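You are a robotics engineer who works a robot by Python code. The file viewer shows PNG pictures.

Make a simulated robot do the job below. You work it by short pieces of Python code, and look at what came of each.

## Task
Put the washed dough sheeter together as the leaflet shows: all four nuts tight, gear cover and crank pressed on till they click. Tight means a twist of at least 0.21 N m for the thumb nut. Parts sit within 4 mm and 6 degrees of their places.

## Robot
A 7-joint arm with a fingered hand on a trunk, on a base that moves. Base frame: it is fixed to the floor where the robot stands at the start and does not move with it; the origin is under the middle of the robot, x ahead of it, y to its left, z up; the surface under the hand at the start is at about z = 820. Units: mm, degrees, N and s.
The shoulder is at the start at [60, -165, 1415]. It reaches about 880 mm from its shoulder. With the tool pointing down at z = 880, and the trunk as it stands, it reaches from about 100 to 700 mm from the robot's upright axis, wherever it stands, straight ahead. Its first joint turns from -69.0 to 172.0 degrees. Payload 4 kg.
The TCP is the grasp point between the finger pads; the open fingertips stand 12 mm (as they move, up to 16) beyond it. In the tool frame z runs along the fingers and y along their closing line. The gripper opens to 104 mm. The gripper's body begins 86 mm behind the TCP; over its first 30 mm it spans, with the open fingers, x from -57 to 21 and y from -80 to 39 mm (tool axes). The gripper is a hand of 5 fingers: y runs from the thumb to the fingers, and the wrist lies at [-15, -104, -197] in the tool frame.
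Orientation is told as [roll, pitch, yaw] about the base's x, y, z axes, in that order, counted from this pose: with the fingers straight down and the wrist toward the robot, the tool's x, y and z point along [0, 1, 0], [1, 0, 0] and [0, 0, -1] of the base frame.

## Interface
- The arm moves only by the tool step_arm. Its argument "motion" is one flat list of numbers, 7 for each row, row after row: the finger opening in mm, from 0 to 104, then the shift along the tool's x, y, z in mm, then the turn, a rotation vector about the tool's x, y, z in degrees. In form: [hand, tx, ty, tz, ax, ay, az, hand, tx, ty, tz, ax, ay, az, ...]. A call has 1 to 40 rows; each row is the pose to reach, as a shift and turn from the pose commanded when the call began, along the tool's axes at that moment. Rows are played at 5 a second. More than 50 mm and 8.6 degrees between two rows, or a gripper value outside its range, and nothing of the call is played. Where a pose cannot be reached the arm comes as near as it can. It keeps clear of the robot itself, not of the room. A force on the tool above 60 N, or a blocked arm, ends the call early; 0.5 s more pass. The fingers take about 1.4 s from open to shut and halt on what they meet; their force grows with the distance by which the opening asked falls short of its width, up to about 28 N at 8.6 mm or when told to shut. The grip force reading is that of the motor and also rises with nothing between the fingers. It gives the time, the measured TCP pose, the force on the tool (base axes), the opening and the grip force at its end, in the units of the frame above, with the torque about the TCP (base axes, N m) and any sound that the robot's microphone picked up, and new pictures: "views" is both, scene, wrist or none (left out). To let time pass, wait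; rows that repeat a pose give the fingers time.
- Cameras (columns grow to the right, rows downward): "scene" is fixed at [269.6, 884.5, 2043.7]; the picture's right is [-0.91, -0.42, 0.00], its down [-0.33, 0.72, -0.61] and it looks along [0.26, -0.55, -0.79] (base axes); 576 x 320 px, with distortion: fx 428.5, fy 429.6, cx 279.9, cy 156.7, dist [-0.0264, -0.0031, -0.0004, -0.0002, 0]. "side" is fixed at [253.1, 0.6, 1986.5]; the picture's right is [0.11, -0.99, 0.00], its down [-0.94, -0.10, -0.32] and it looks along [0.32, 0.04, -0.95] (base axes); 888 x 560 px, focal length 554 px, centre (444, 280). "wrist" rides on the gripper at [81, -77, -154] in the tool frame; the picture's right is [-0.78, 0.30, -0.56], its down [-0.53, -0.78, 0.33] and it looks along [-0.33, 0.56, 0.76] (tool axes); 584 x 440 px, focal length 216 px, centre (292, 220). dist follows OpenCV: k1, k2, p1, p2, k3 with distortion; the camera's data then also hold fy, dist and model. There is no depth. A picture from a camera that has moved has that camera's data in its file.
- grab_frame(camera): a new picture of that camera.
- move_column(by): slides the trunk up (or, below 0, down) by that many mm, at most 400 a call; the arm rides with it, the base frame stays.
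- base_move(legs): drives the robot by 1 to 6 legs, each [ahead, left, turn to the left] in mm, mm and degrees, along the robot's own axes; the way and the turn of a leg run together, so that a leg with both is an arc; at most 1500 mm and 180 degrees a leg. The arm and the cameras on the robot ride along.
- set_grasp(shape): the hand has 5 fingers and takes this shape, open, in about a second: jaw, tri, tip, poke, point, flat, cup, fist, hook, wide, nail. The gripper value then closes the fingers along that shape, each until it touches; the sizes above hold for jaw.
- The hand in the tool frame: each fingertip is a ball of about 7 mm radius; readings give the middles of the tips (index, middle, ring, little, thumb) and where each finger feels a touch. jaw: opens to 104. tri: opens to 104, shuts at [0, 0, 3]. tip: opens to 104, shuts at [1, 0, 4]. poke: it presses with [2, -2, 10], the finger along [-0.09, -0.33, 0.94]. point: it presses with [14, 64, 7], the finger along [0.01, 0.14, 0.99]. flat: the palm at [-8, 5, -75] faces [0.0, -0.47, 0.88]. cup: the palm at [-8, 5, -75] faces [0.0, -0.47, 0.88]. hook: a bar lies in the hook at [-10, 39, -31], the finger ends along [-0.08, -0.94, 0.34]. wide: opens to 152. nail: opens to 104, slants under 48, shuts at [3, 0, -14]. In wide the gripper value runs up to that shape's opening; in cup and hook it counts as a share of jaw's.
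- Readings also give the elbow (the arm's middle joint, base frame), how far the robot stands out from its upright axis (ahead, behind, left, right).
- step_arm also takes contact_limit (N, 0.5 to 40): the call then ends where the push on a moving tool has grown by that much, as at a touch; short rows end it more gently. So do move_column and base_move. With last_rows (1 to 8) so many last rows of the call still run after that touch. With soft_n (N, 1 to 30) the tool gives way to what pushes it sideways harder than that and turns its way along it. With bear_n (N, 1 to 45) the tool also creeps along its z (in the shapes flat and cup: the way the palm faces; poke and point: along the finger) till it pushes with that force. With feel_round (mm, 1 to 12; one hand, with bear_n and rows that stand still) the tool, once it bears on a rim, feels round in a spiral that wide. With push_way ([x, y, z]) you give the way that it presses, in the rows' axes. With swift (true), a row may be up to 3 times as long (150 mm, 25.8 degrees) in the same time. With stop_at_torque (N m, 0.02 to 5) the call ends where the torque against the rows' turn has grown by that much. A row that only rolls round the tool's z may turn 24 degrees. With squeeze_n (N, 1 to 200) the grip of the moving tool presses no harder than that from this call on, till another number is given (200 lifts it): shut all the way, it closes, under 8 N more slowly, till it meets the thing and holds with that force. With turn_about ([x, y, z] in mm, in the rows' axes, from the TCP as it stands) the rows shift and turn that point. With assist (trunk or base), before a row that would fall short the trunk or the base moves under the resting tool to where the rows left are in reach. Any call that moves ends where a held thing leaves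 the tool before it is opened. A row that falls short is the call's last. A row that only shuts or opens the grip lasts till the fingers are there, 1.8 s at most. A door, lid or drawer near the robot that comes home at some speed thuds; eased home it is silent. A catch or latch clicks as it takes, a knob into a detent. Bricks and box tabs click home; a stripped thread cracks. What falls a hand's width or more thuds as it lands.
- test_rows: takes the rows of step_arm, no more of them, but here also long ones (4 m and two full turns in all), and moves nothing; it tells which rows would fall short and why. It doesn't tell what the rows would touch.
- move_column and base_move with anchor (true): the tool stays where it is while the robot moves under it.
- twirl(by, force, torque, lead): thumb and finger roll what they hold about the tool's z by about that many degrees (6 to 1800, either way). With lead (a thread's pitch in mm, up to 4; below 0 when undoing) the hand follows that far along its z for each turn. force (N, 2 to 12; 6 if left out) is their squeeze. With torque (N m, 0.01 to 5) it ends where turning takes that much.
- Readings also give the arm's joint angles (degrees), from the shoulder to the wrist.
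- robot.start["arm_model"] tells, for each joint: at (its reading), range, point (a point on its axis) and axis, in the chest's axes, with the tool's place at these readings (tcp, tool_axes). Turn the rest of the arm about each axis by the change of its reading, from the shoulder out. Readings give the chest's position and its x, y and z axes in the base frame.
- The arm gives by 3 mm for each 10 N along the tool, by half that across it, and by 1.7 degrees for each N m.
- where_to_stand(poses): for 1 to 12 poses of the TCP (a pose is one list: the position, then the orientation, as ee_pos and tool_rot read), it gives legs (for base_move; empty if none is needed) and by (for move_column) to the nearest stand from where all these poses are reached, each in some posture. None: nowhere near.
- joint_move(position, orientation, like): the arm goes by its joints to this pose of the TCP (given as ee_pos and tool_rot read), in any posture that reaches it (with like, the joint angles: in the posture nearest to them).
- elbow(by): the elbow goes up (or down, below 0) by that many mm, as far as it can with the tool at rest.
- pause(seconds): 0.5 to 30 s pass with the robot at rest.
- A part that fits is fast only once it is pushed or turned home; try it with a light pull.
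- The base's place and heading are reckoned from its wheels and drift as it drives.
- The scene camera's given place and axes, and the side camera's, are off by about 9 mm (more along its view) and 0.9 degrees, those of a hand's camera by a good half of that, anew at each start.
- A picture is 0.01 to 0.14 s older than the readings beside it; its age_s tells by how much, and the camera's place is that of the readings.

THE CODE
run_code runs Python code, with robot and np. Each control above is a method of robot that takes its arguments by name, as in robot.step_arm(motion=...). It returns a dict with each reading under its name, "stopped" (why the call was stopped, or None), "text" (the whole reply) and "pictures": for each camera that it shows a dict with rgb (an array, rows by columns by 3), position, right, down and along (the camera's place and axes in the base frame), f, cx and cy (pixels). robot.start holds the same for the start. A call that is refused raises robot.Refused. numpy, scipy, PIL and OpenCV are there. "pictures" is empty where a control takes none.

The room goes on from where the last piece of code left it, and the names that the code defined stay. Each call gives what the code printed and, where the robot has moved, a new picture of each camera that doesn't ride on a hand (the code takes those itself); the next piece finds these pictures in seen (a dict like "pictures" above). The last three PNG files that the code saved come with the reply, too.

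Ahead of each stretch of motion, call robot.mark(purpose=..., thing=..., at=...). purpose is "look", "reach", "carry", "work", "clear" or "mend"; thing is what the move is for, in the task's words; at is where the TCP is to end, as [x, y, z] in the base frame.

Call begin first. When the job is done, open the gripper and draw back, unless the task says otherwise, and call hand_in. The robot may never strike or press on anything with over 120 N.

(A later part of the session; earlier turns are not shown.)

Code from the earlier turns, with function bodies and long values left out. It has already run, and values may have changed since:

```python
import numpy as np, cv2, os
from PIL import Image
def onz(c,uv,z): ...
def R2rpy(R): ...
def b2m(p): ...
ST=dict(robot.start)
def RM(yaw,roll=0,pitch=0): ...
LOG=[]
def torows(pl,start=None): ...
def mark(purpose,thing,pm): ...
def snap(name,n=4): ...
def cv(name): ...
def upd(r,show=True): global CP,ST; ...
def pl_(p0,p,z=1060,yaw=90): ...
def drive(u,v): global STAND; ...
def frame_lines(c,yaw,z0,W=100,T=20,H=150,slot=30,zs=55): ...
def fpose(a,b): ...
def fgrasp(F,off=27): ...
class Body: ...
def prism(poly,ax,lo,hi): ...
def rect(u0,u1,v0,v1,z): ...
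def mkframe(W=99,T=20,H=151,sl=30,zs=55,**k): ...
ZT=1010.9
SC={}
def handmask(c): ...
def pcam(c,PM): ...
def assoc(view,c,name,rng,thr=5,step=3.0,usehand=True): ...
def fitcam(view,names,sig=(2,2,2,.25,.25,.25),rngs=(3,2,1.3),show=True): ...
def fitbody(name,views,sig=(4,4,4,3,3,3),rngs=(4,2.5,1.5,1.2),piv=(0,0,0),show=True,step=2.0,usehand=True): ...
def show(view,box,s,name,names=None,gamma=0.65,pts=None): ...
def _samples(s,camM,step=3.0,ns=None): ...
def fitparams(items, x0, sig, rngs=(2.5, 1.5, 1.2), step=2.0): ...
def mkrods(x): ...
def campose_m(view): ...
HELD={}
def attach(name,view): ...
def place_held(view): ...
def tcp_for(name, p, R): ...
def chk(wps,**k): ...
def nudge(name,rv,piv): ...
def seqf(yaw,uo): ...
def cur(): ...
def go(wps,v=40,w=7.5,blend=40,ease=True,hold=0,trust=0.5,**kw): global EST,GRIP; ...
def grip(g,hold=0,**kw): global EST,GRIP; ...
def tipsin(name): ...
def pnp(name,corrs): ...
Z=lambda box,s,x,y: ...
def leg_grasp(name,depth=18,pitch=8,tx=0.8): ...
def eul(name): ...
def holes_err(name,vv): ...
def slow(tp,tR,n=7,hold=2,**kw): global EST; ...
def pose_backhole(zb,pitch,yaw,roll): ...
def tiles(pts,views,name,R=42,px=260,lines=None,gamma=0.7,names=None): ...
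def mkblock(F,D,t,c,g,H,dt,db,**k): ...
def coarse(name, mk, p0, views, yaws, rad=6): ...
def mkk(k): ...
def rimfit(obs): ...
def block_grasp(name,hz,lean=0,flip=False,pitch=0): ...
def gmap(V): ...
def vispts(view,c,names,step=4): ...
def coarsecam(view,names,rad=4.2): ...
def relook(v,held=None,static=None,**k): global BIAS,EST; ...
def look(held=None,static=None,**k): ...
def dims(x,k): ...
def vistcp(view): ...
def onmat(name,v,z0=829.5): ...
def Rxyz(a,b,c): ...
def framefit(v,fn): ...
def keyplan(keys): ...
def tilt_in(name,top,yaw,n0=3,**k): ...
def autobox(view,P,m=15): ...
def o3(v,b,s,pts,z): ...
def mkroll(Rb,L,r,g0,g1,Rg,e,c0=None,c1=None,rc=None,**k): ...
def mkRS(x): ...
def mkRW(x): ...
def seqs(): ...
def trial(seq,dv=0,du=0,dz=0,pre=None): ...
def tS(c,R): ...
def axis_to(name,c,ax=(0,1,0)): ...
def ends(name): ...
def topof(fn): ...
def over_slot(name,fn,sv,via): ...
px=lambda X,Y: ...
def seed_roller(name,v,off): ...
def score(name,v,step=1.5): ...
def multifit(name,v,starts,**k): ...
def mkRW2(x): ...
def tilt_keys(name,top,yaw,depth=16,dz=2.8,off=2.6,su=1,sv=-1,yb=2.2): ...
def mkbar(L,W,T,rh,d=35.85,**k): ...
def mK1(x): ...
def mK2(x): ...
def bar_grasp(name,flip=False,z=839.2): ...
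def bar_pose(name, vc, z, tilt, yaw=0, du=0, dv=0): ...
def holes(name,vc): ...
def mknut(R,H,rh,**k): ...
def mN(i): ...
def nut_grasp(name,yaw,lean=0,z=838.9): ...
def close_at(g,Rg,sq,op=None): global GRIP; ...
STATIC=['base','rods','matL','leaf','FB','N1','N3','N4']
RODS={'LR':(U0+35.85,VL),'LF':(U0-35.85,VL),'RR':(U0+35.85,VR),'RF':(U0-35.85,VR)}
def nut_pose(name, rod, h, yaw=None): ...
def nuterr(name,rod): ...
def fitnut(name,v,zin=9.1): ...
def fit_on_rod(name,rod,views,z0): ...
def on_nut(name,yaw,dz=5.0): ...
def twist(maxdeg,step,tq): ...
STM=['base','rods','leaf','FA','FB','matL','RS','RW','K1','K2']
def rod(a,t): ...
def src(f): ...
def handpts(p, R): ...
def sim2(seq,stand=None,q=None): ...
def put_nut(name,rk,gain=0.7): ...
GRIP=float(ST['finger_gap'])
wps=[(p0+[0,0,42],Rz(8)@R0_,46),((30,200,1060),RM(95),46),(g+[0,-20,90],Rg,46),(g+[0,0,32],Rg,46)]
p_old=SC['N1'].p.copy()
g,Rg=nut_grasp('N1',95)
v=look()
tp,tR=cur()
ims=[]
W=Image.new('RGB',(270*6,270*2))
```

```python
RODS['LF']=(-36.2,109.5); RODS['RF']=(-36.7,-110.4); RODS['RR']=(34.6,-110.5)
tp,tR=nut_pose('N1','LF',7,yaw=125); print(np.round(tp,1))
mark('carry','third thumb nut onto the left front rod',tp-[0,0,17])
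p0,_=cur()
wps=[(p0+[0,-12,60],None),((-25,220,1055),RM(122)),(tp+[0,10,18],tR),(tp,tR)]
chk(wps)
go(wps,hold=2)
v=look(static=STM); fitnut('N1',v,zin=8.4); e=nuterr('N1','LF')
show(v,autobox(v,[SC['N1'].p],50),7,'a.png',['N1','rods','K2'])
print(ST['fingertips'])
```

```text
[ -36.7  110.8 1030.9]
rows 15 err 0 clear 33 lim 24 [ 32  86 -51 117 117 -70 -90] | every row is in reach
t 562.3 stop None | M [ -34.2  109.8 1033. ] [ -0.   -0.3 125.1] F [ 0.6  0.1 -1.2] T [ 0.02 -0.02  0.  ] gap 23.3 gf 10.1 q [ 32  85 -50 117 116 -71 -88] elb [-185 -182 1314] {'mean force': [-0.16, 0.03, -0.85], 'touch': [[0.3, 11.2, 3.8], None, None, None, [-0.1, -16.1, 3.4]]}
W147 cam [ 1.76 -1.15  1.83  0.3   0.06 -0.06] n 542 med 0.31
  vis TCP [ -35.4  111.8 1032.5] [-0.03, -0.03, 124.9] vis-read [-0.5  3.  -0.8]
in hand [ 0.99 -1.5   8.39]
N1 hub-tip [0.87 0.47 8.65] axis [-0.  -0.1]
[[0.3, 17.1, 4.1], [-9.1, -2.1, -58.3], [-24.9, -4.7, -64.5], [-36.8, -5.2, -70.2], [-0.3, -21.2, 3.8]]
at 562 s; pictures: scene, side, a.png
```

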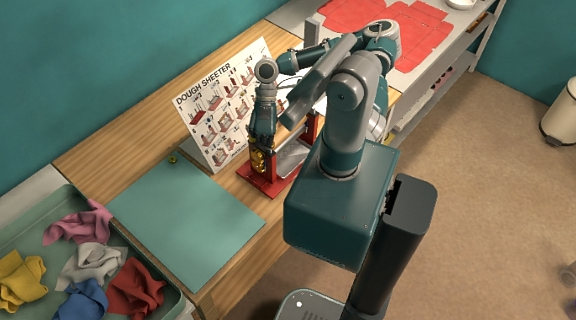

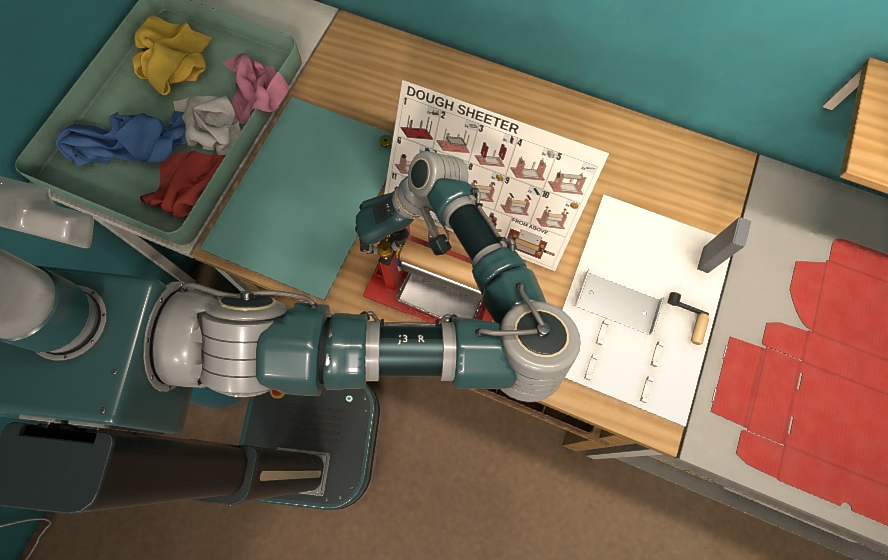

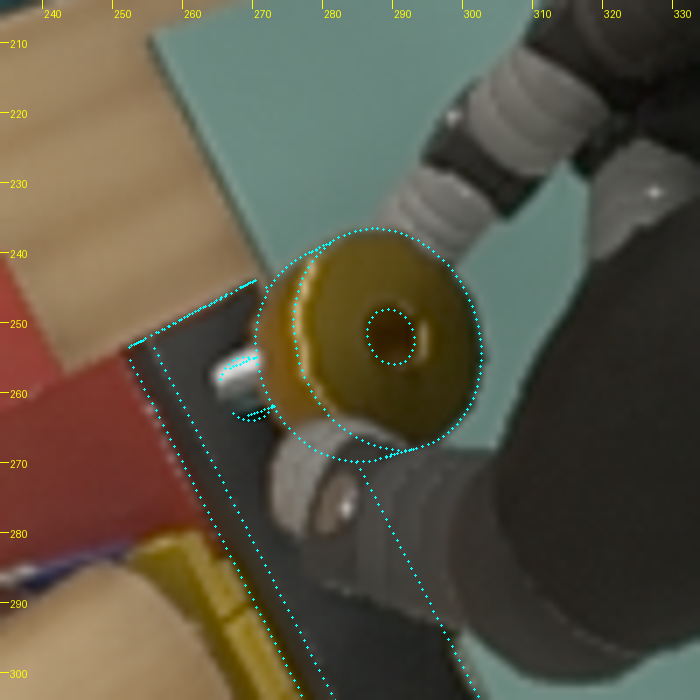

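```python
def seat_nut(name,rk,r=0.8):
    e=nuterr(name,rk); p0,R0_=cur(); c=p0-[e[0],e[1],0]
    pl=[(c,R0_,0)]*4+[(c+r*np.array([np.cos(a),np.sin(a),0]),R0_,0) for a in np.radians([0,72,144,216,288])]+[(c,R0_,0)]*5
    return upd(robot.step_arm(motion=torows(pl),bear_n=2.5))
seat_nut('N1','LF')
v=look(static=STM); fitnut('N1',v,zin=8.2); e=nuterr('N1','LF')
show(v,autobox(v,[SC['N1'].p],40),9,'a.png',['N1','rods','K2'])
print(ST['fingertips'])
```

```text
N1 hub-tip [0.87 0.47 8.65] axis [-0.  -0.1]
t 565.7 stop None | M [ -35.4  111.  1020.7] [  0.   -0.2 125.1] F [-0.6  0.2 -0.5] T [-0.01  0.02 -0.02] gap 23.3 gf 9.6 q [ 30  85 -50 117 115 -70 -89] elb [-185 -183 1306] {'mean force': [0.04, 0.08, -0.34], 'touch': [[0.2, 11.4, 4.4], None, None, None, [0.2, -15.2, 2.7]]}
W148 cam [ 0.85 -1.78  2.07  0.33  0.04 -0.03] n 494 med 0.36
  vis TCP [ -36.5  111.1 1020.7] [-0.04, 0.03, 124.85] vis-read [-1.1  2.3 -0.6]
in hand [ 1.21 -1.51  8.17]
N1 hub-tip [-0.41 -0.28 -2.99] axis [-0.1 -0. ]
[[0.3, 17.1, 4.1], [-9.1, -2.1, -58.3], [-24.9, -4.7, -64.5], [-36.8, -5.2, -70.2], [-0.3, -21.2, 3.8]]
at 566 s; pictures: scene, side, a.png
```

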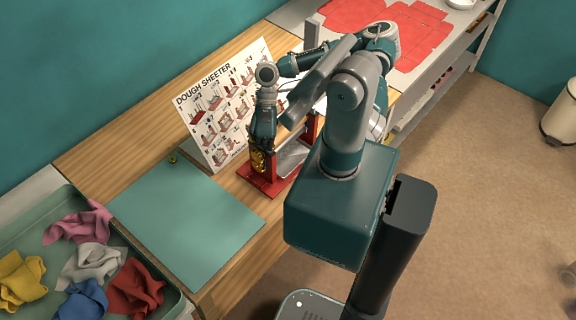

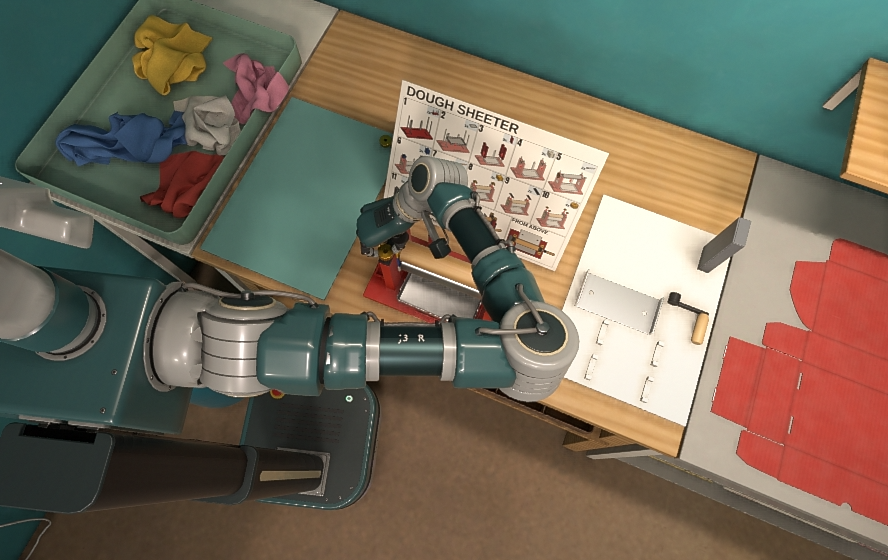

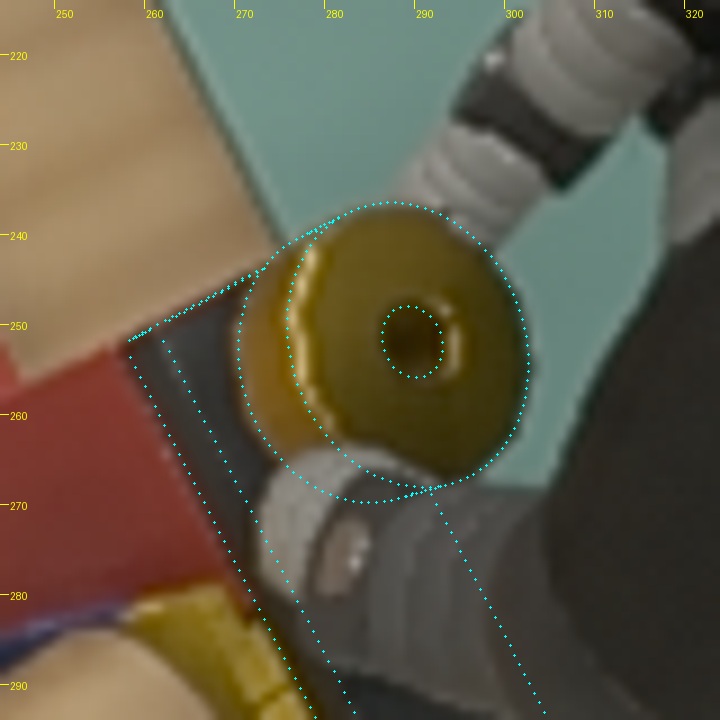

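```python
def run_down(name,rk,label):
    global GRIP
    p0,R0_=cur(); e=nuterr(name,rk)
    r=upd(robot.step_arm(motion=torows(keyplan([((p0+[0,0,-(e[2]+14.5)],R0_),5)])),contact_limit=3))
    v=look(static=STM); fitnut(name,v,zin=8.0); e=nuterr(name,rk)
    if not(-12.5<e[2]<-9): print('not at thread'); return v
    mark('work','screw the %s thumb nut down'%label,cur()[0]-[0,0,4])
    HELD.clear()
    r=upd(robot.twirl(by=1260,force=6,lead=1.25,torque=0.08)); GRIP=float(ST['finger_gap'])
    v=look(static=STM); b=SC[name]; b.p=np.array([RODS[rk][0],RODS[rk][1],1001.3]); b.R=np.eye(3)
    fitbody(name,[v],sig=(1,1,.1,.15,.15,.1),rngs=(3,2,1.5,1.2),step=1.0); return v
v=run_down('N1','LF','third')
show(v,autobox(v,[SC['N1'].p],40),9,'a.png',['N1','rods','K2'])
print(ST['fingertips'])
```

```text
N1 hub-tip [-0.41 -0.28 -2.99] axis [-0.1 -0. ]
t 567.3 stop stopped in row 5: the force on the tool changed by as much as was asked; the commanded pose now lies on the row's line, as far along as the tool got | M [ -36.8  111.2 1011.9] [  0.   -0.2 125.2] F [-1.1 -0.3 -1.2] T [0.05 0.01 0.  ] gap 23.0 gf 9.8 q [ 30  84 -51 116 115 -69 -90] elb [-184 -177 1308] {'touch': [[0.6, 12.3, 4.2], None, None, None, [0.0, -15.5, 2.3]], 'stopped in row 5': "the force on the tool changed by as much as was asked; the commanded pose now lies on the row's line, as far along as the tool got"}
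W149 cam [ 1.7  -2.15  0.88  0.33 -0.16 -0.09] n 468 med 0.35
  vis TCP [ -37.1  111.1 1012.6] [-0.08, 0.01, 124.9] vis-read [-1.   2.2 -0. ]
in hand [ 1.38 -1.38  7.97]
N1 hub-tip [ -1.22  -0.29 -10.91] axis [-0.1 -0. ]
t 611.1 stop the twist at the wrist rose to the torque asked for | M [ -37.1  111.4 1009.2] [ -0.   -0.2 125.1] F [-0.4 -0.2 -0.8] T [-0.01  0.04  0.  ] gap 32.7 gf 0.0 q [ 30  84 -51 116 114 -69 -90] elb [-183 -179 1305] {'fingers rolled': 890.0, 'strokes': 22}
W150 cam [ 2.07 -0.6   0.54  0.31 -0.05 -0.11] n 453 med 0.34
  vis TCP [ -36.1  111.6 1009.6] [-0.11, -0.01, 124.86] vis-read [0.1 2.4 0.2]
N1 p [ -37.02  108.74 1001.31] rpy [ 0.01 -0.01  0.  ] n 193 med 0.25 sd [0.13 0.18 0.1  0.15 0.15 0.1 ]
[[0.2, 21.6, 3.3], [-9.0, -1.9, -50.5], [-24.0, -5.9, -58.7], [-36.8, -7.3, -64.4], [0.4, -24.4, 2.9]]
at 611 s; pictures: scene, side, a.png
```

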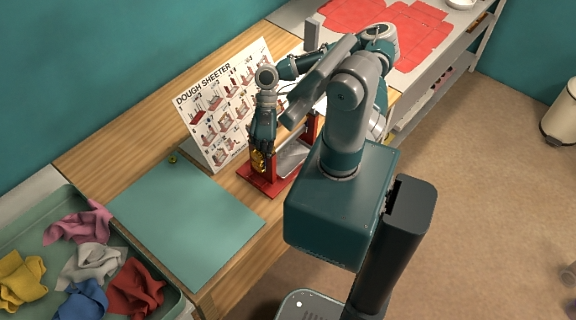

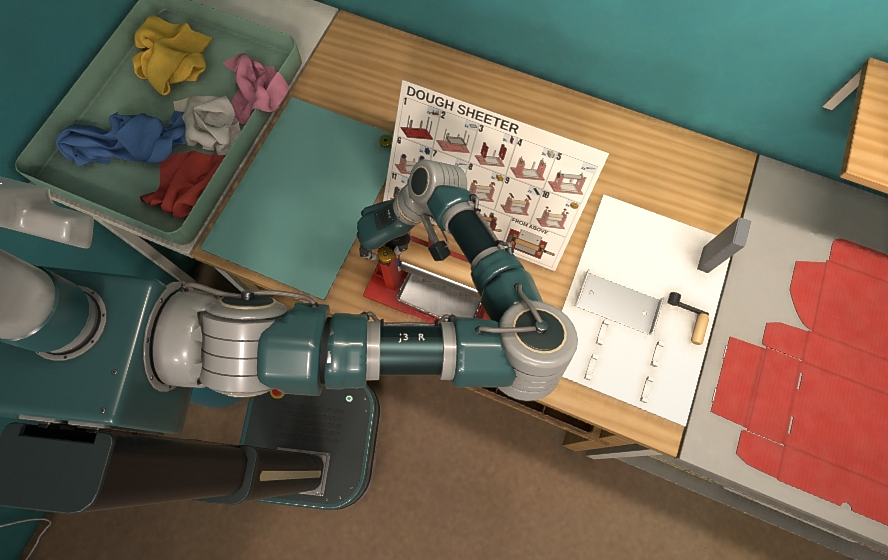

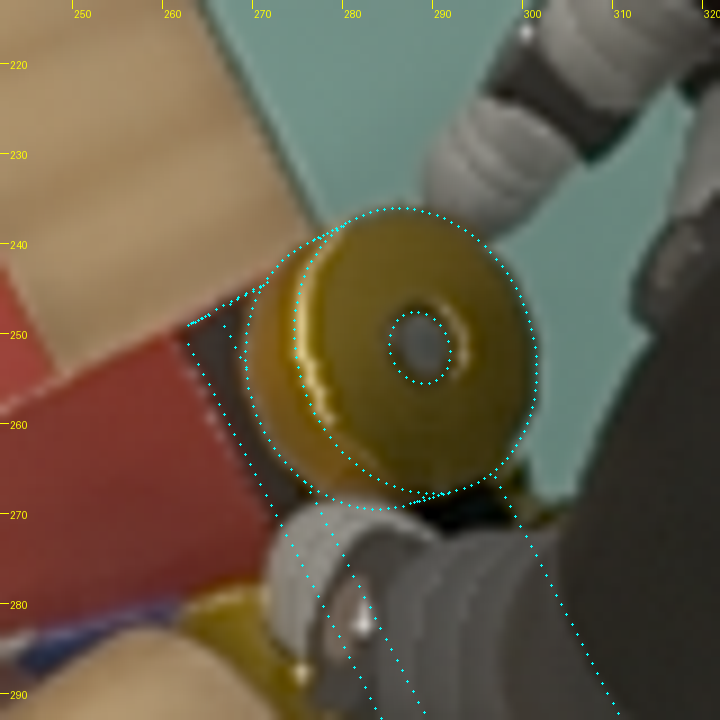

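```python
print(ST['time_s'],np.round(cur()[0],1),np.round(R2rpy(cur()[1]),1),GRIP,ST['finger_gap'],ST['shape'],np.round(SC['N1'].p,2),ST['torque'])
print(LOG[-1][-200:])
tp,tR=on_nut('N1',125); print(np.round(tp,1))
sim2([('tw',[(tp,RM(83))])])
```

```text
611.1 [ -36.1  111.6 1009.6] [ -0.1  -0.  124.9] 32.7 32.7 tip [ -37.02  108.74 1001.31] [0.0, 0.04, 0.0]
00.8, 407.6, 1342.8]
chest axes: [[1.0, -0.0015, -0.0012], [0.0015, 1.0, 0.0037], [0.0012, -0.0037, 1.0]]
fingers rolled: 890.0
strokes: 22
stopped: the twist at the wrist rose to the torque asked for
[ -36.7  108.6 1010.3]
 tw     err    0 clear  115 lim  18 leaf arm 227 hand 194 cam 316 [ 23  99 -57 126 114 -32 -61] [-221 -193 1380]
at 611 s; pictures: none, as the robot has not moved
```

```python
def tighten(name,label,yaw,maxdeg=42):
    tp,tR=on_nut(name,yaw); p0,_=cur(); tp=p0+(tp-p0)*0.8
    mark('work','tighten the %s thumb nut'%label,tp)
    close_at(tp,tR,200,op=35)
    T0=np.array(ST['torque']); print(ST['fingertips'],ST.get('touch'))
    r=twist(maxdeg,3,round(max(0.12,0.27-T0[2]),2)); print('torque before',T0,'after',ST['torque'],[l for l in r['text'].split('\n') if 'sound' in l])
tighten('N1','third',125)
```

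```text
t 613.4 stop None | M [ -37.3  109.8 1010.4] [  0.1  -0.2 125.3] F [ 0.1 -0.5 -0.5] T [-0.01 -0.    0.08] gap 18.2 gf 28.5 q [ 30  84 -51 116 114 -69 -90] elb [-185 -180 1306] {'mean force': [0.46, -0.68, 0.23], 'touch': [[0.0, 14.3, 4.1], None, None, None, [-0.1, -13.9, 3.3]]}
[[0.2, 17.9, 4.3], [-7.7, -2.9, -57.7], [-24.8, -5.1, -65.1], [-36.8, -5.3, -69.1], [-0.4, -18.3, 3.3]] [[0.0, 14.3, 4.1], None, None, None, [-0.1, -13.9, 3.3]]
t 616.1 stop stopped in row 7: the torque grew by the amount asked; the commanded pose is now the measured one | M [ -36.6  110.2 1010.2] [  0.1  -0.5 108.5] F [ 0.5 -0.6 -0.3] T [-0.03 -0.03  0.25] gap 17.7 gf 28.0 q [ 26  90 -52 119 117 -54 -81] elb [-200 -188 1335] {'touch': [[-1.3, 13.7, 4.1], None, None, None, [0.2, -15.1, 3.2]], 'stopped in row 7': 'the torque grew by the amount asked; the commanded pose is now the measured one'}
[[0.2, 17.9, 4.3], [-8.3, -1.9, -57.7], [-25.3, -4.4, -65.6], [-37.2, -4.5, -70.4], [-0.4, -18.3, 3.3]]
torque before [-0.01  0.    0.08] after [-0.04, -0.02, 0.25] []
at 616 s; pictures: scene, side
```

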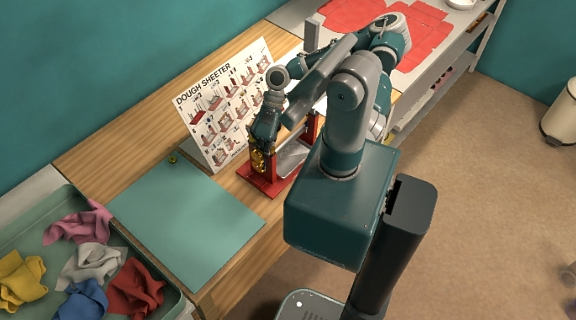

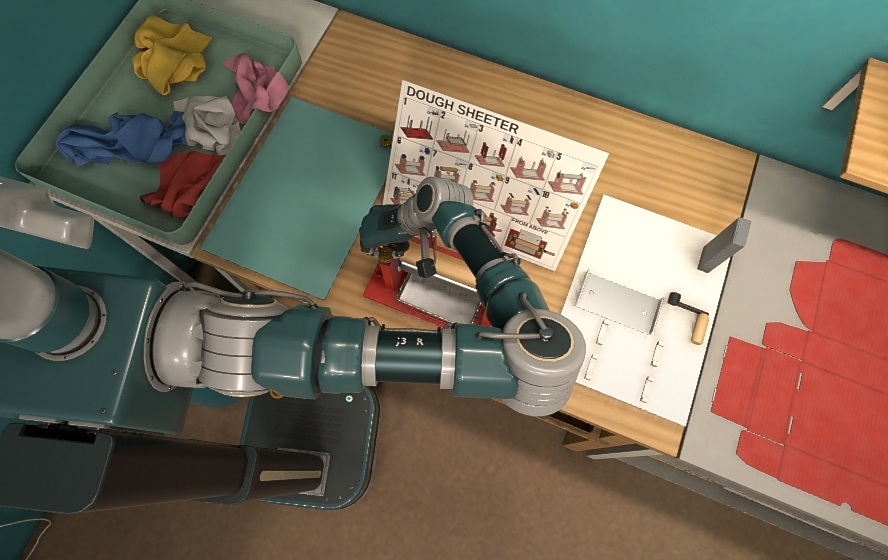

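```python
r=twist(12,3,0.09); print(ST['torque'],[l for l in r['text'].split('\n') if 'sound' in l])
```

```text
t 617.6 stop stopped in row 4: the torque grew by the amount asked; the commanded pose is now the measured one | M [ -37.2  109.6 1010. ] [  0.2  -0.2 101.3] F [-0.4  0.8  0.6] T [-0.04 -0.01  0.31] gap 17.7 gf 28.3 q [ 25  93 -53 121 117 -48 -76] elb [-208 -191 1351] {'touch': [[-0.8, 13.0, 4.2], None, None, None, [-0.9, -14.4, 2.3]], 'stopped in row 4': 'the torque grew by the amount asked; the commanded pose is now the measured one'}
[[0.2, 17.9, 4.3], [-8.3, -1.9, -57.7], [-25.3, -4.4, -65.6], [-37.2, -4.5, -70.4], [-1.6, -19.1, 3.2]]
[-0.04, 0.0, 0.31] []
at 618 s; pictures: scene, side
```

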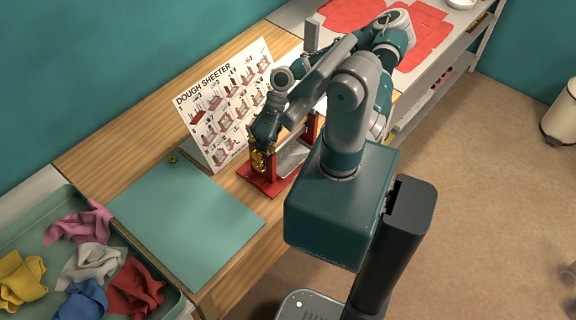

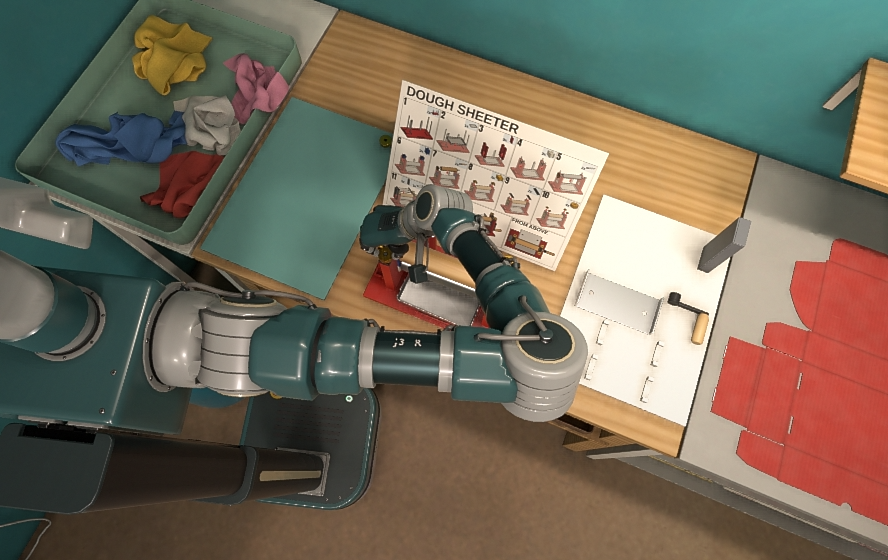

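```python
mark('clear','let go of the third thumb nut',cur()[0]+[0,0,40])
grip(46)
snap('C_b'); 
P=np.array([[134,211,824],[282,211,1086],[282,211,824],[330,211,824],[282.1,269.9,838]])
show('C_b',autobox('C_b',P,25),8,'a.png',['leaf','N4'],pts=P)
g,Rg=nut_grasp('N4',-28)
p0,R0_=cur()
wps=[(p0+[0,3,42],R0_,46),((70,300,1040),RM(50),46),((215,335,930),RM(-20),46),(g+[0,6,32],Rg,46)]
chk(wps); 
q=sim2([('to',wps),('down',[(g,Rg)]),('up',[(g+[-10,25,45],Rg),((190,340,950),RM(-15)),((60,290,1050),RM(55)),((-10,60,1060),RM(100)),((-36.7,-100,1050),RM(120)),((-36.7,-110,1030),RM(120))]),('dn',[((-36.7,-110,1008),RM(120))]),('tw',[((-36.7,-110,1008),RM(80))])])
```

```text
t 619.3 stop None | M [ -37.6  109.8 1010.1] [  0.3  -0.3 100.8] F [-0.1 -0.1  0.4] T [-0.02  0.03  0.01] gap 46.0 gf 0.0 q [ 25  93 -54 122 117 -47 -76] elb [-209 -191 1352] {'mean force': [-0.25, 0.7, 0.11]}
rows 22 err 0 clear 40 lim 18 [ 44  19 -49  59   7 -74  78] | every row is in reach
 to     err    0 clear   40 lim  18 leaf arm  35 hand  24 cam 147 [ 44  19 -49  59   7 -74  78] [ -58  106 1120]
 down   err    0 clear   37 lim  41 leaf arm  31 hand  29 cam 142 [ 43  18 -49  54   6 -68  79] [ -62  113 1114]
 up     err    0 clear   40 lim  19 leaf arm  37 hand  29 cam 149 [  30  103  -65   92  136  -77 -129] [-241 -195 1401]
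 dn     err    0 clear  112 lim  28 leaf arm 225 hand 192 cam 318 [  30  101  -66   91  136  -75 -131] [-234 -195 1389]
 tw     err    0 clear  114 lim  11 leaf arm 227 hand 194 cam 322 [  39  110  -83   98  153  -51 -113] [-277 -197 1421]
at 619 s; pictures: scene, side, a.png
```

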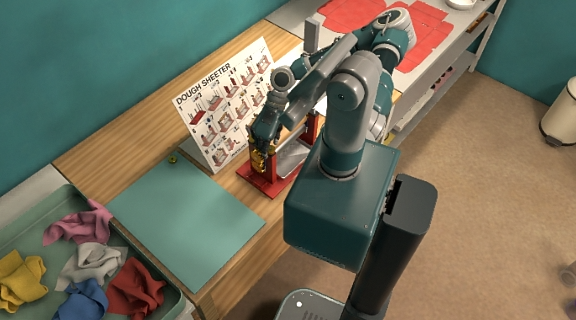

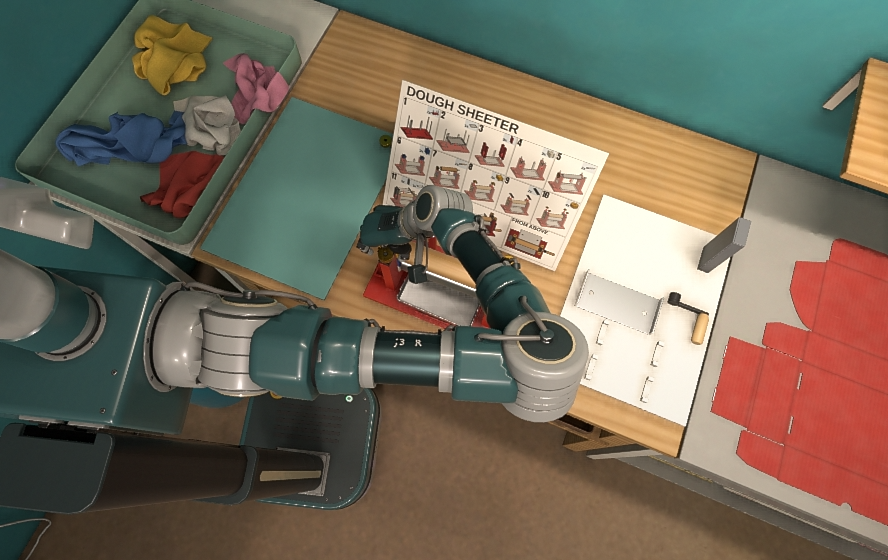

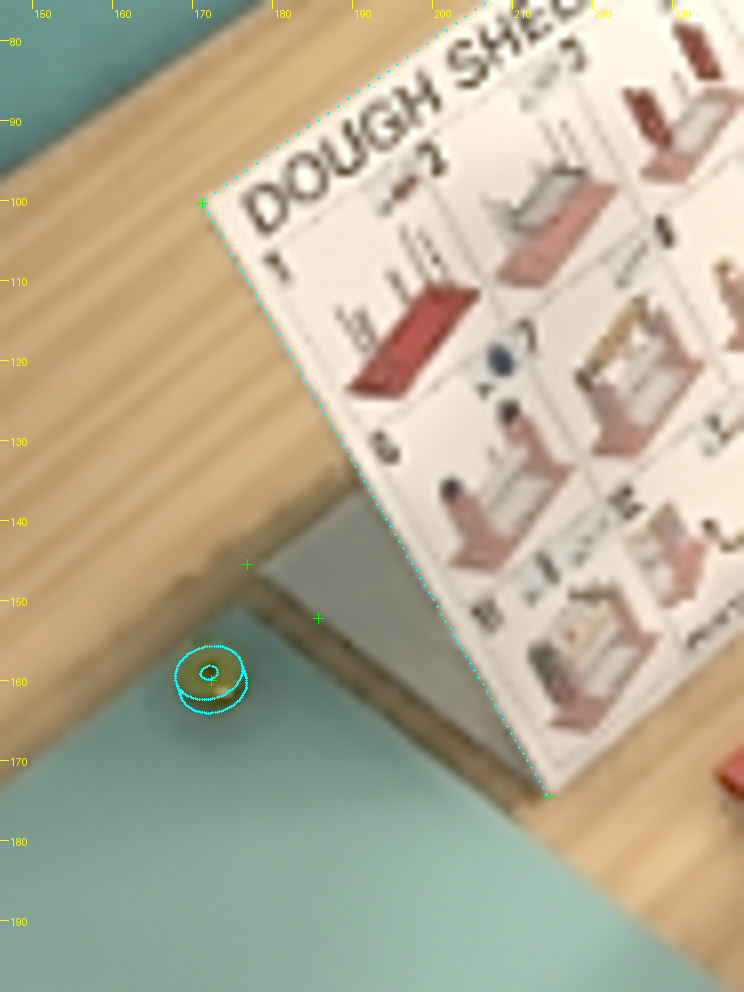

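```python
wps=[(p0+[0,3,42],R0_,46),((70,310,1040),RM(50),46),((225,350,915),RM(-24),46),(g+[0,8,30],Rg,46)]
chk(wps); sim2([('to',wps)])
mark('reach','fourth thumb nut',g)
go(wps,hold=2)
v=look(); 
p_old=SC['N4'].p.copy()
fitbody('N4',[v],sig=(3,3,.15,.15,.15,.1),rngs=(3,2,1.5,1.2),step=1.0); print(np.round(SC['N4'].p-p_old,2))
show(v,autobox(v,[SC['N4'].p],60),6,'a.png',['N4'])
show(v,np.array([0,0,584,440]),2,'b.png')
```

```text
rows 22 err 0 clear 36 lim 18 [ 44  19 -49  59   7 -73  78] | every row is in reach
 to     err    0 clear   36 lim  18 leaf arm  37 hand  26 cam 149 [ 44  19 -49  59   7 -73  78] [ -59  109 1119]
t 624.2 stop None | M [282.1 278.1 873.4] [  0.   -0.2 -28. ] F [-1.3 -0.1 -0.7] T [0.02 0.01 0.  ] gap 45.7 gf 0.0 q [ 43  19 -48  61   6 -75  78] elb [ -64  105 1115] {'mean force': [0.12, -0.55, -0.3]}
W151 cam [-1.58  0.12  0.78  0.41 -0.14  0.  ] n 141 med 0.34
  vis TCP [283.2 276.5 871.4] [-0.26, 0.1, -28.29] vis-read [ 0.8  0.7 -2. ]
N4 p [282.56 269.83 833.62] rpy [-0.   -0.02 -0.  ] n 224 med 0.18 sd [0.15 0.18 0.15 0.15 0.16 0.1 ]
[ 0.43 -0.11 -0.01]
at 624 s; pictures: scene, side, a.png, b.png
```

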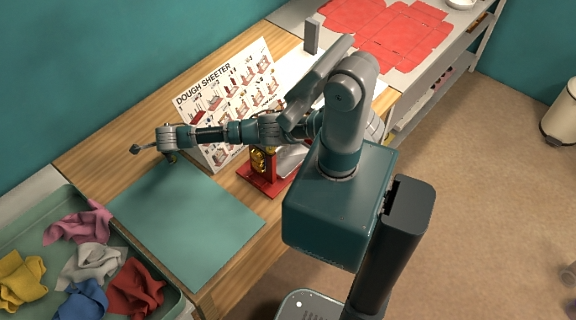

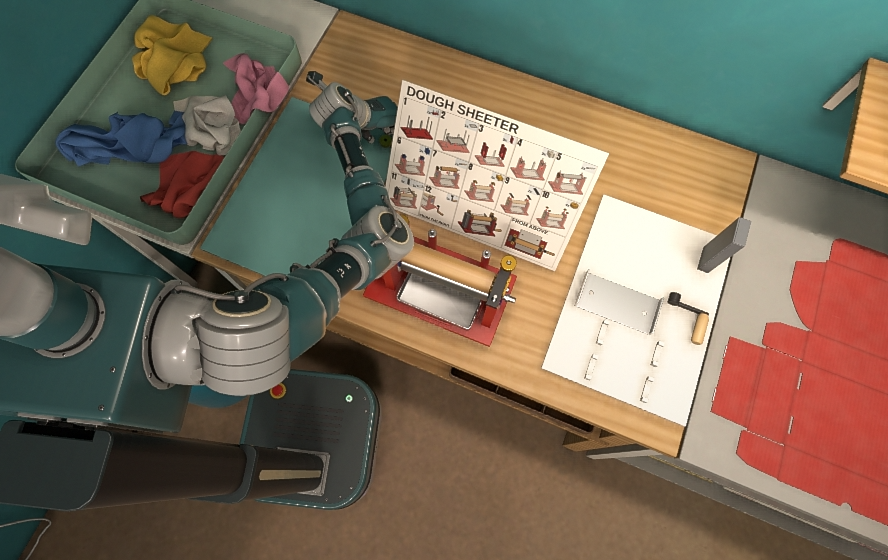

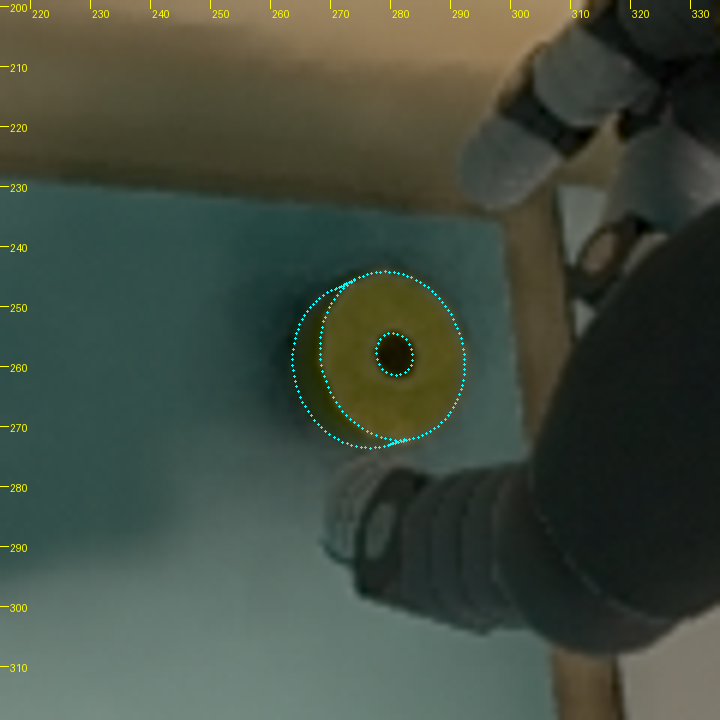

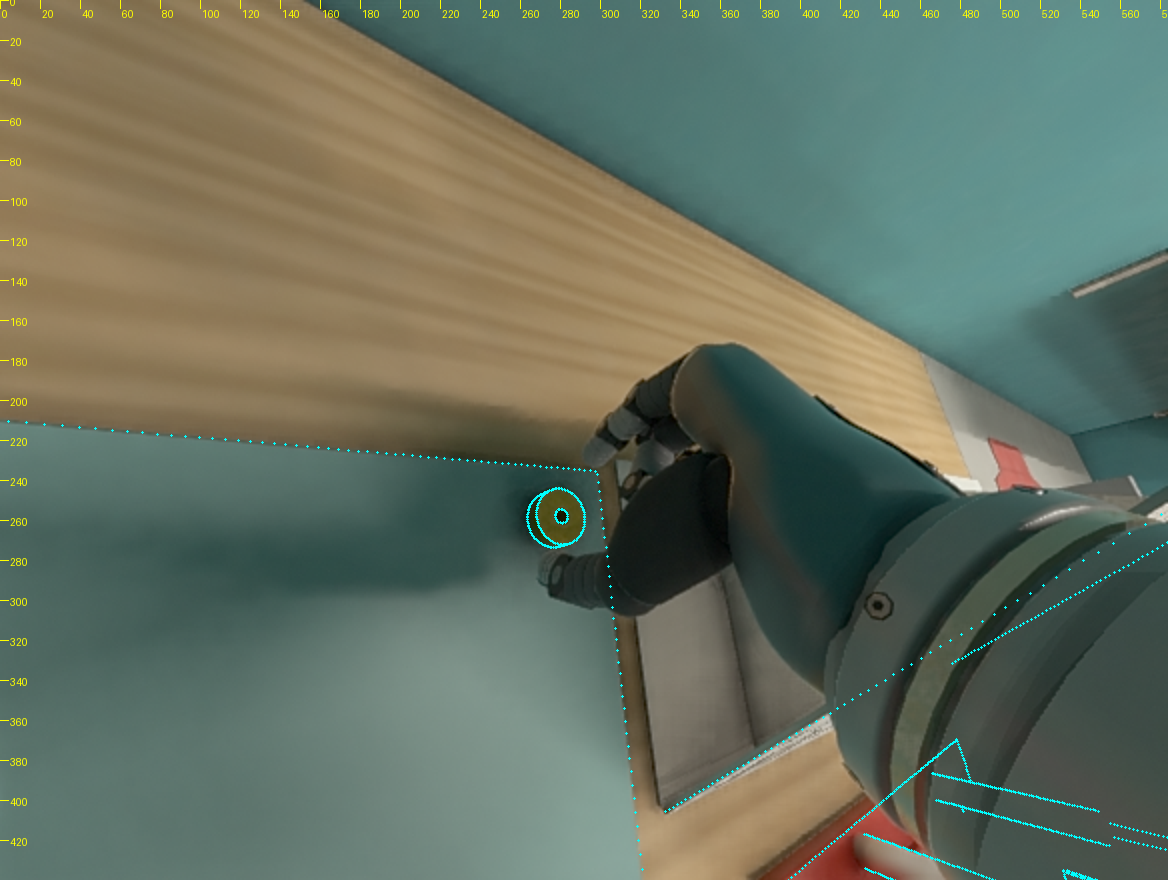

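```python
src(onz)
c=cv(v)
def ray_z(view,uv,z):
    c=cv(view); o=b2m(c['position']); d=c['along']+c['right']*(uv[0]-c['cx'])/c['f']+c['down']*(uv[1]-c['cy'])/c['f']; d=b2m(c['position']+d)-o
    return o+d*(z-o[2])/d[2]
w=[ray_z(v,uv,828) for uv in((364,300),(378,372))]; print(np.round(w))
assert max(a[1] for a in w)<175
g,Rg=nut_grasp('N4',-28,z=839.5)
slow(g,Rg,n=5,hold=1)
close_at(g,Rg,10,op=40)
print(ST['fingertips'],ST.get('touch'))
STATIC.remove('N4')
v=look()
fitbody('N4',[v],sig=(3,3,.3,.15,.15,.1),rngs=(3,2,1.5,1.2),step=1.0); SC['N4'].R=np.eye(3); attach('N4',v)
tp,tR=cur(); print(np.round(tR.T@(SC['N4'].p-tp),2))
show(v,autobox(v,[SC['N4'].p],60),6,'a.png',['N4'])
```

```text
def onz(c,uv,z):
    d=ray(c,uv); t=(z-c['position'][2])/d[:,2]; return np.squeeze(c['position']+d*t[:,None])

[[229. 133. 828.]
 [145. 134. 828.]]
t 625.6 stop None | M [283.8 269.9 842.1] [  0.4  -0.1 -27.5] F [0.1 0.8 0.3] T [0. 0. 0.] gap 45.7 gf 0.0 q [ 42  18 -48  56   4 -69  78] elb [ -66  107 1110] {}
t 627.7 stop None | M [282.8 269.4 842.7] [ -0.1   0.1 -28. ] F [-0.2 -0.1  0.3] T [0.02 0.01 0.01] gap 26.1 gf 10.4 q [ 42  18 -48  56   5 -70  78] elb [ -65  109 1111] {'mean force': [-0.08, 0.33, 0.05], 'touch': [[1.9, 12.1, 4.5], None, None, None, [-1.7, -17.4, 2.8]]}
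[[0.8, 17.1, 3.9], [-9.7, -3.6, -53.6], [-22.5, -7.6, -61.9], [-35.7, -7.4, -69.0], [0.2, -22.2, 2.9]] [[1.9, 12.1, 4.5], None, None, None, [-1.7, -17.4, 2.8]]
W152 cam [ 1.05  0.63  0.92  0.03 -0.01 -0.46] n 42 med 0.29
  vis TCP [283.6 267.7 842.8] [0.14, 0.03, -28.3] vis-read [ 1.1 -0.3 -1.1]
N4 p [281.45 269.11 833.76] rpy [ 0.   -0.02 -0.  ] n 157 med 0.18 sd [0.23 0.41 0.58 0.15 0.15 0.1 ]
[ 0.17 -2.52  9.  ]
at 628 s; pictures: scene, side, a.png
```

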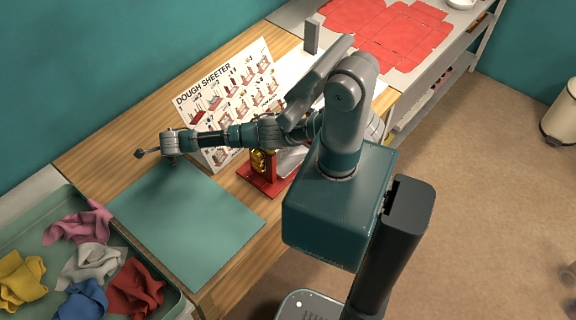

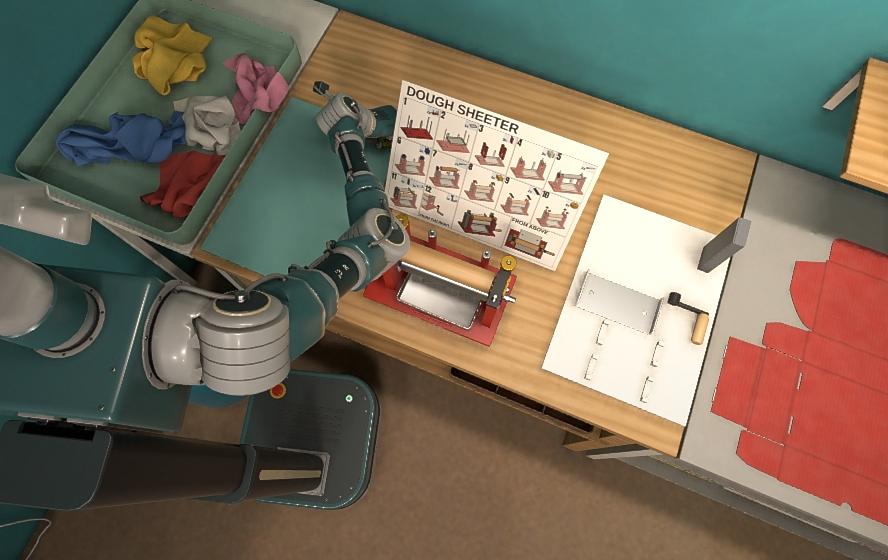

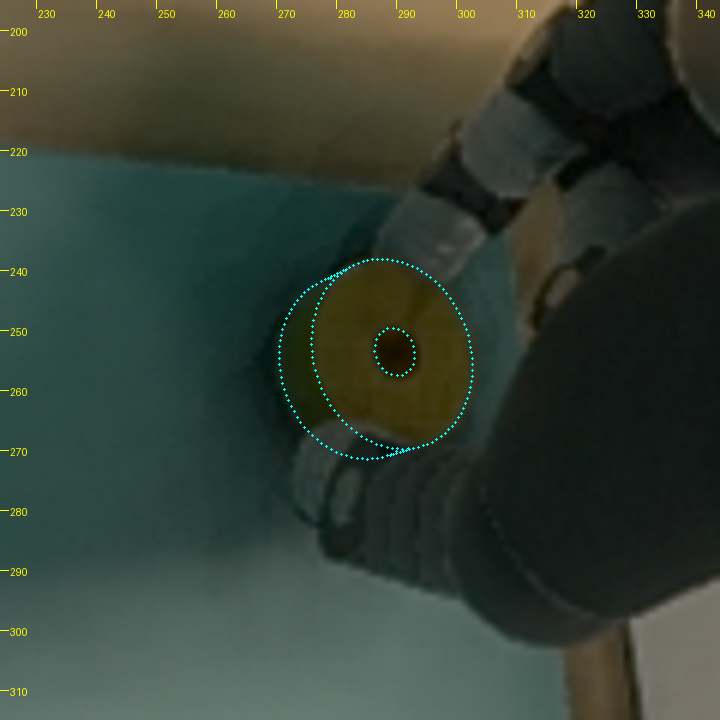

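```python
tp,tR=nut_pose('N4','RF',6,yaw=120); print(np.round(tp,1))
mark('carry','fourth thumb nut onto the right front rod',tp-[0,0,16])
p0,_=cur()
wps=[(p0+[-8,22,40],None),((195,345,950),RM(-15)),((60,290,1050),RM(55)),((-10,60,1060),RM(100)),(tp+[0,12,22],tR),(tp,tR)]
chk(wps); sim2([('up',wps)])
go(wps,hold=2)
v=look(static=STM); fitnut('N4',v,zin=9.0); e=nuterr('N4','RF')
show(v,autobox(v,[SC['N4'].p],50),7,'a.png',['N4','rods','K1'])
print(ST['fingertips'])
```

```text
[ -37.8 -108.1 1030.5]
rows 26 err 0 clear 37 lim 18 [  29  104  -65   93  137  -76 -130] | every row is in reach
 up     err    0 clear   37 lim  19 leaf arm  38 hand  28 cam 151 [  29  104  -65   93  137  -76 -130] [-239 -192 1406]
t 633.5 stop None | M [ -37.3 -107.5 1036.1] [  0.3   0.5 120.2] F [ 0.   0.3 -0.4] T [-0.02  0.    0.04] gap 25.7 gf 10.4 q [  28  105  -63   95  136  -76 -128] elb [-246 -195 1413] {'mean force': [0.08, 0.28, -0.83], 'touch': [[2.3, 12.8, 4.3], None, None, None, [-0.8, -16.0, 2.8]]}
W153 cam [ 0.21 -1.34  2.15  0.01 -0.11 -0.07] n 430 med 0.27
  vis TCP [ -39.2 -104.7 1035.7] [0.2, 0.37, 120.11] vis-read [-1.1  3.2 -1.6]
in hand [ 0.24 -2.44  9.01]
N4 hub-tip [-1.52  3.36 11.19] axis [-0.   0.4]
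[[0.8, 17.1, 3.9], [-9.1, -3.3, -59.5], [-25.2, -4.7, -66.2], [-37.4, -4.5, -71.3], [-1.4, -20.5, 2.3]]
at 634 s; pictures: scene, side, a.png
```

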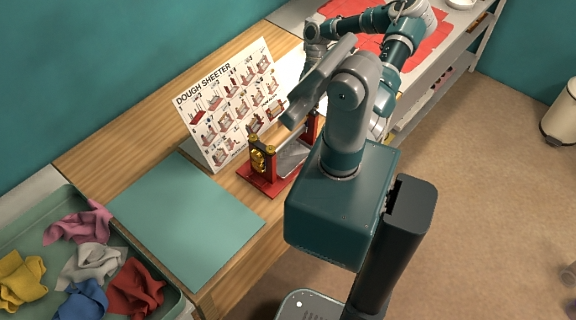

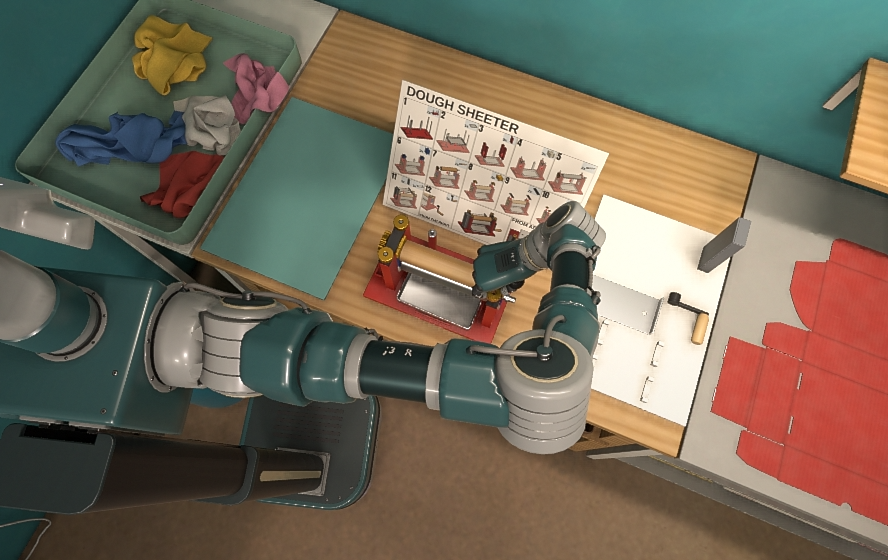

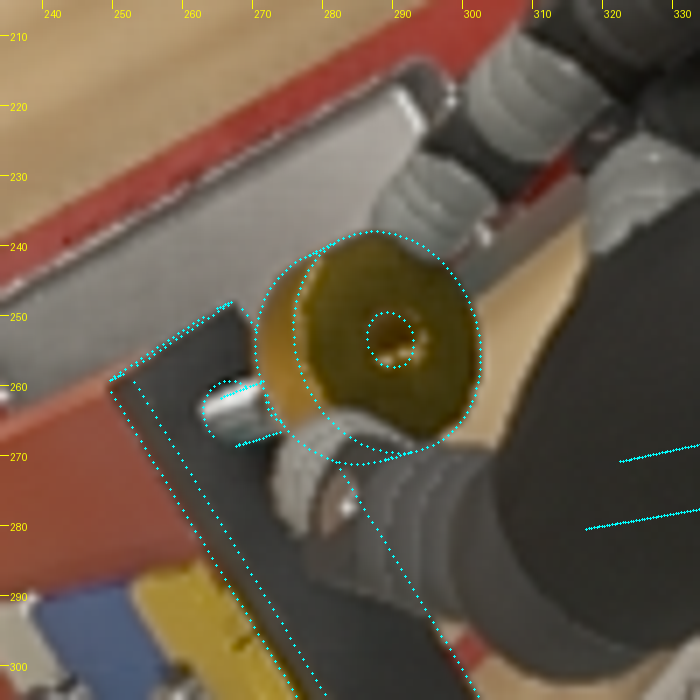

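```python
e=nuterr('N4','RF'); tp,tR=nut_pose('N4','RF',2.5); tp[:2]+=0.2*e[:2]
slow(tp,tR,n=3,hold=2)
v=look(static=STM); fitnut('N4',v,zin=9.0); e=nuterr('N4','RF')
show(v,autobox(v,[SC['N4'].p],35),11,'a.png',['N4','rods','K1'])
import copy
bk=(SC['N4'].p.copy(),SC['N4'].R.copy())
fitbody('N4',[v],sig=(1,1,.2,6,6,.1),rngs=(2,1.5,1.2),step=1.0,piv=(0,0,5)); nuterr('N4','RF')
show(v,autobox(v,[SC['N4'].p],35),11,'b.png',['N4'])
SC['N4'].p,SC['N4'].R=bk
print(ST['fingertips'])
```

```text
N4 hub-tip [-1.52  3.36 11.19] axis [-0.   0.4]
t 634.6 stop None | M [ -38.5 -109.1 1025.1] [  0.4  -0.1 120.1] F [ 0.8  0.2 -0.3] T [ 0.04 -0.02  0.  ] gap 25.7 gf 10.1 q [  28  104  -63   93  136  -76 -129] elb [-240 -195 1403] {'mean force': [0.28, -0.01, -0.42], 'touch': [[2.4, 13.2, 4.8], None, None, None, [-0.1, -15.3, 3.1]]}
W154 cam [ 1.33 -0.15  0.62  0.06 -0.26 -0.06] n 422 med 0.25
  vis TCP [ -38.1 -108.5 1026.7] [0.27, -0.14, 120.07] vis-read [-0.   2.7  0.1]
in hand [ 0.8  -2.6   9.01]
N4 hub-tip [-0.88 -0.71  2.16] axis [0.3 0. ]
N4 p [ -37.71 -111.16 1017.69] rpy [   1.49   -4.52 -150.  ] n 146 med 0.26 sd [0.16 0.28 0.21 1.51 1.61 0.1 ]
N4 hub-tip [-1.27 -1.05  2.21] axis [3.2 3.6]
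[[0.8, 17.1, 3.9], [-9.1, -3.3, -59.5], [-25.2, -4.7, -66.2], [-37.4, -4.5, -71.3], [1.2, -21.7, 2.8]]
at 635 s; pictures: scene, side, a.png, b.png
```

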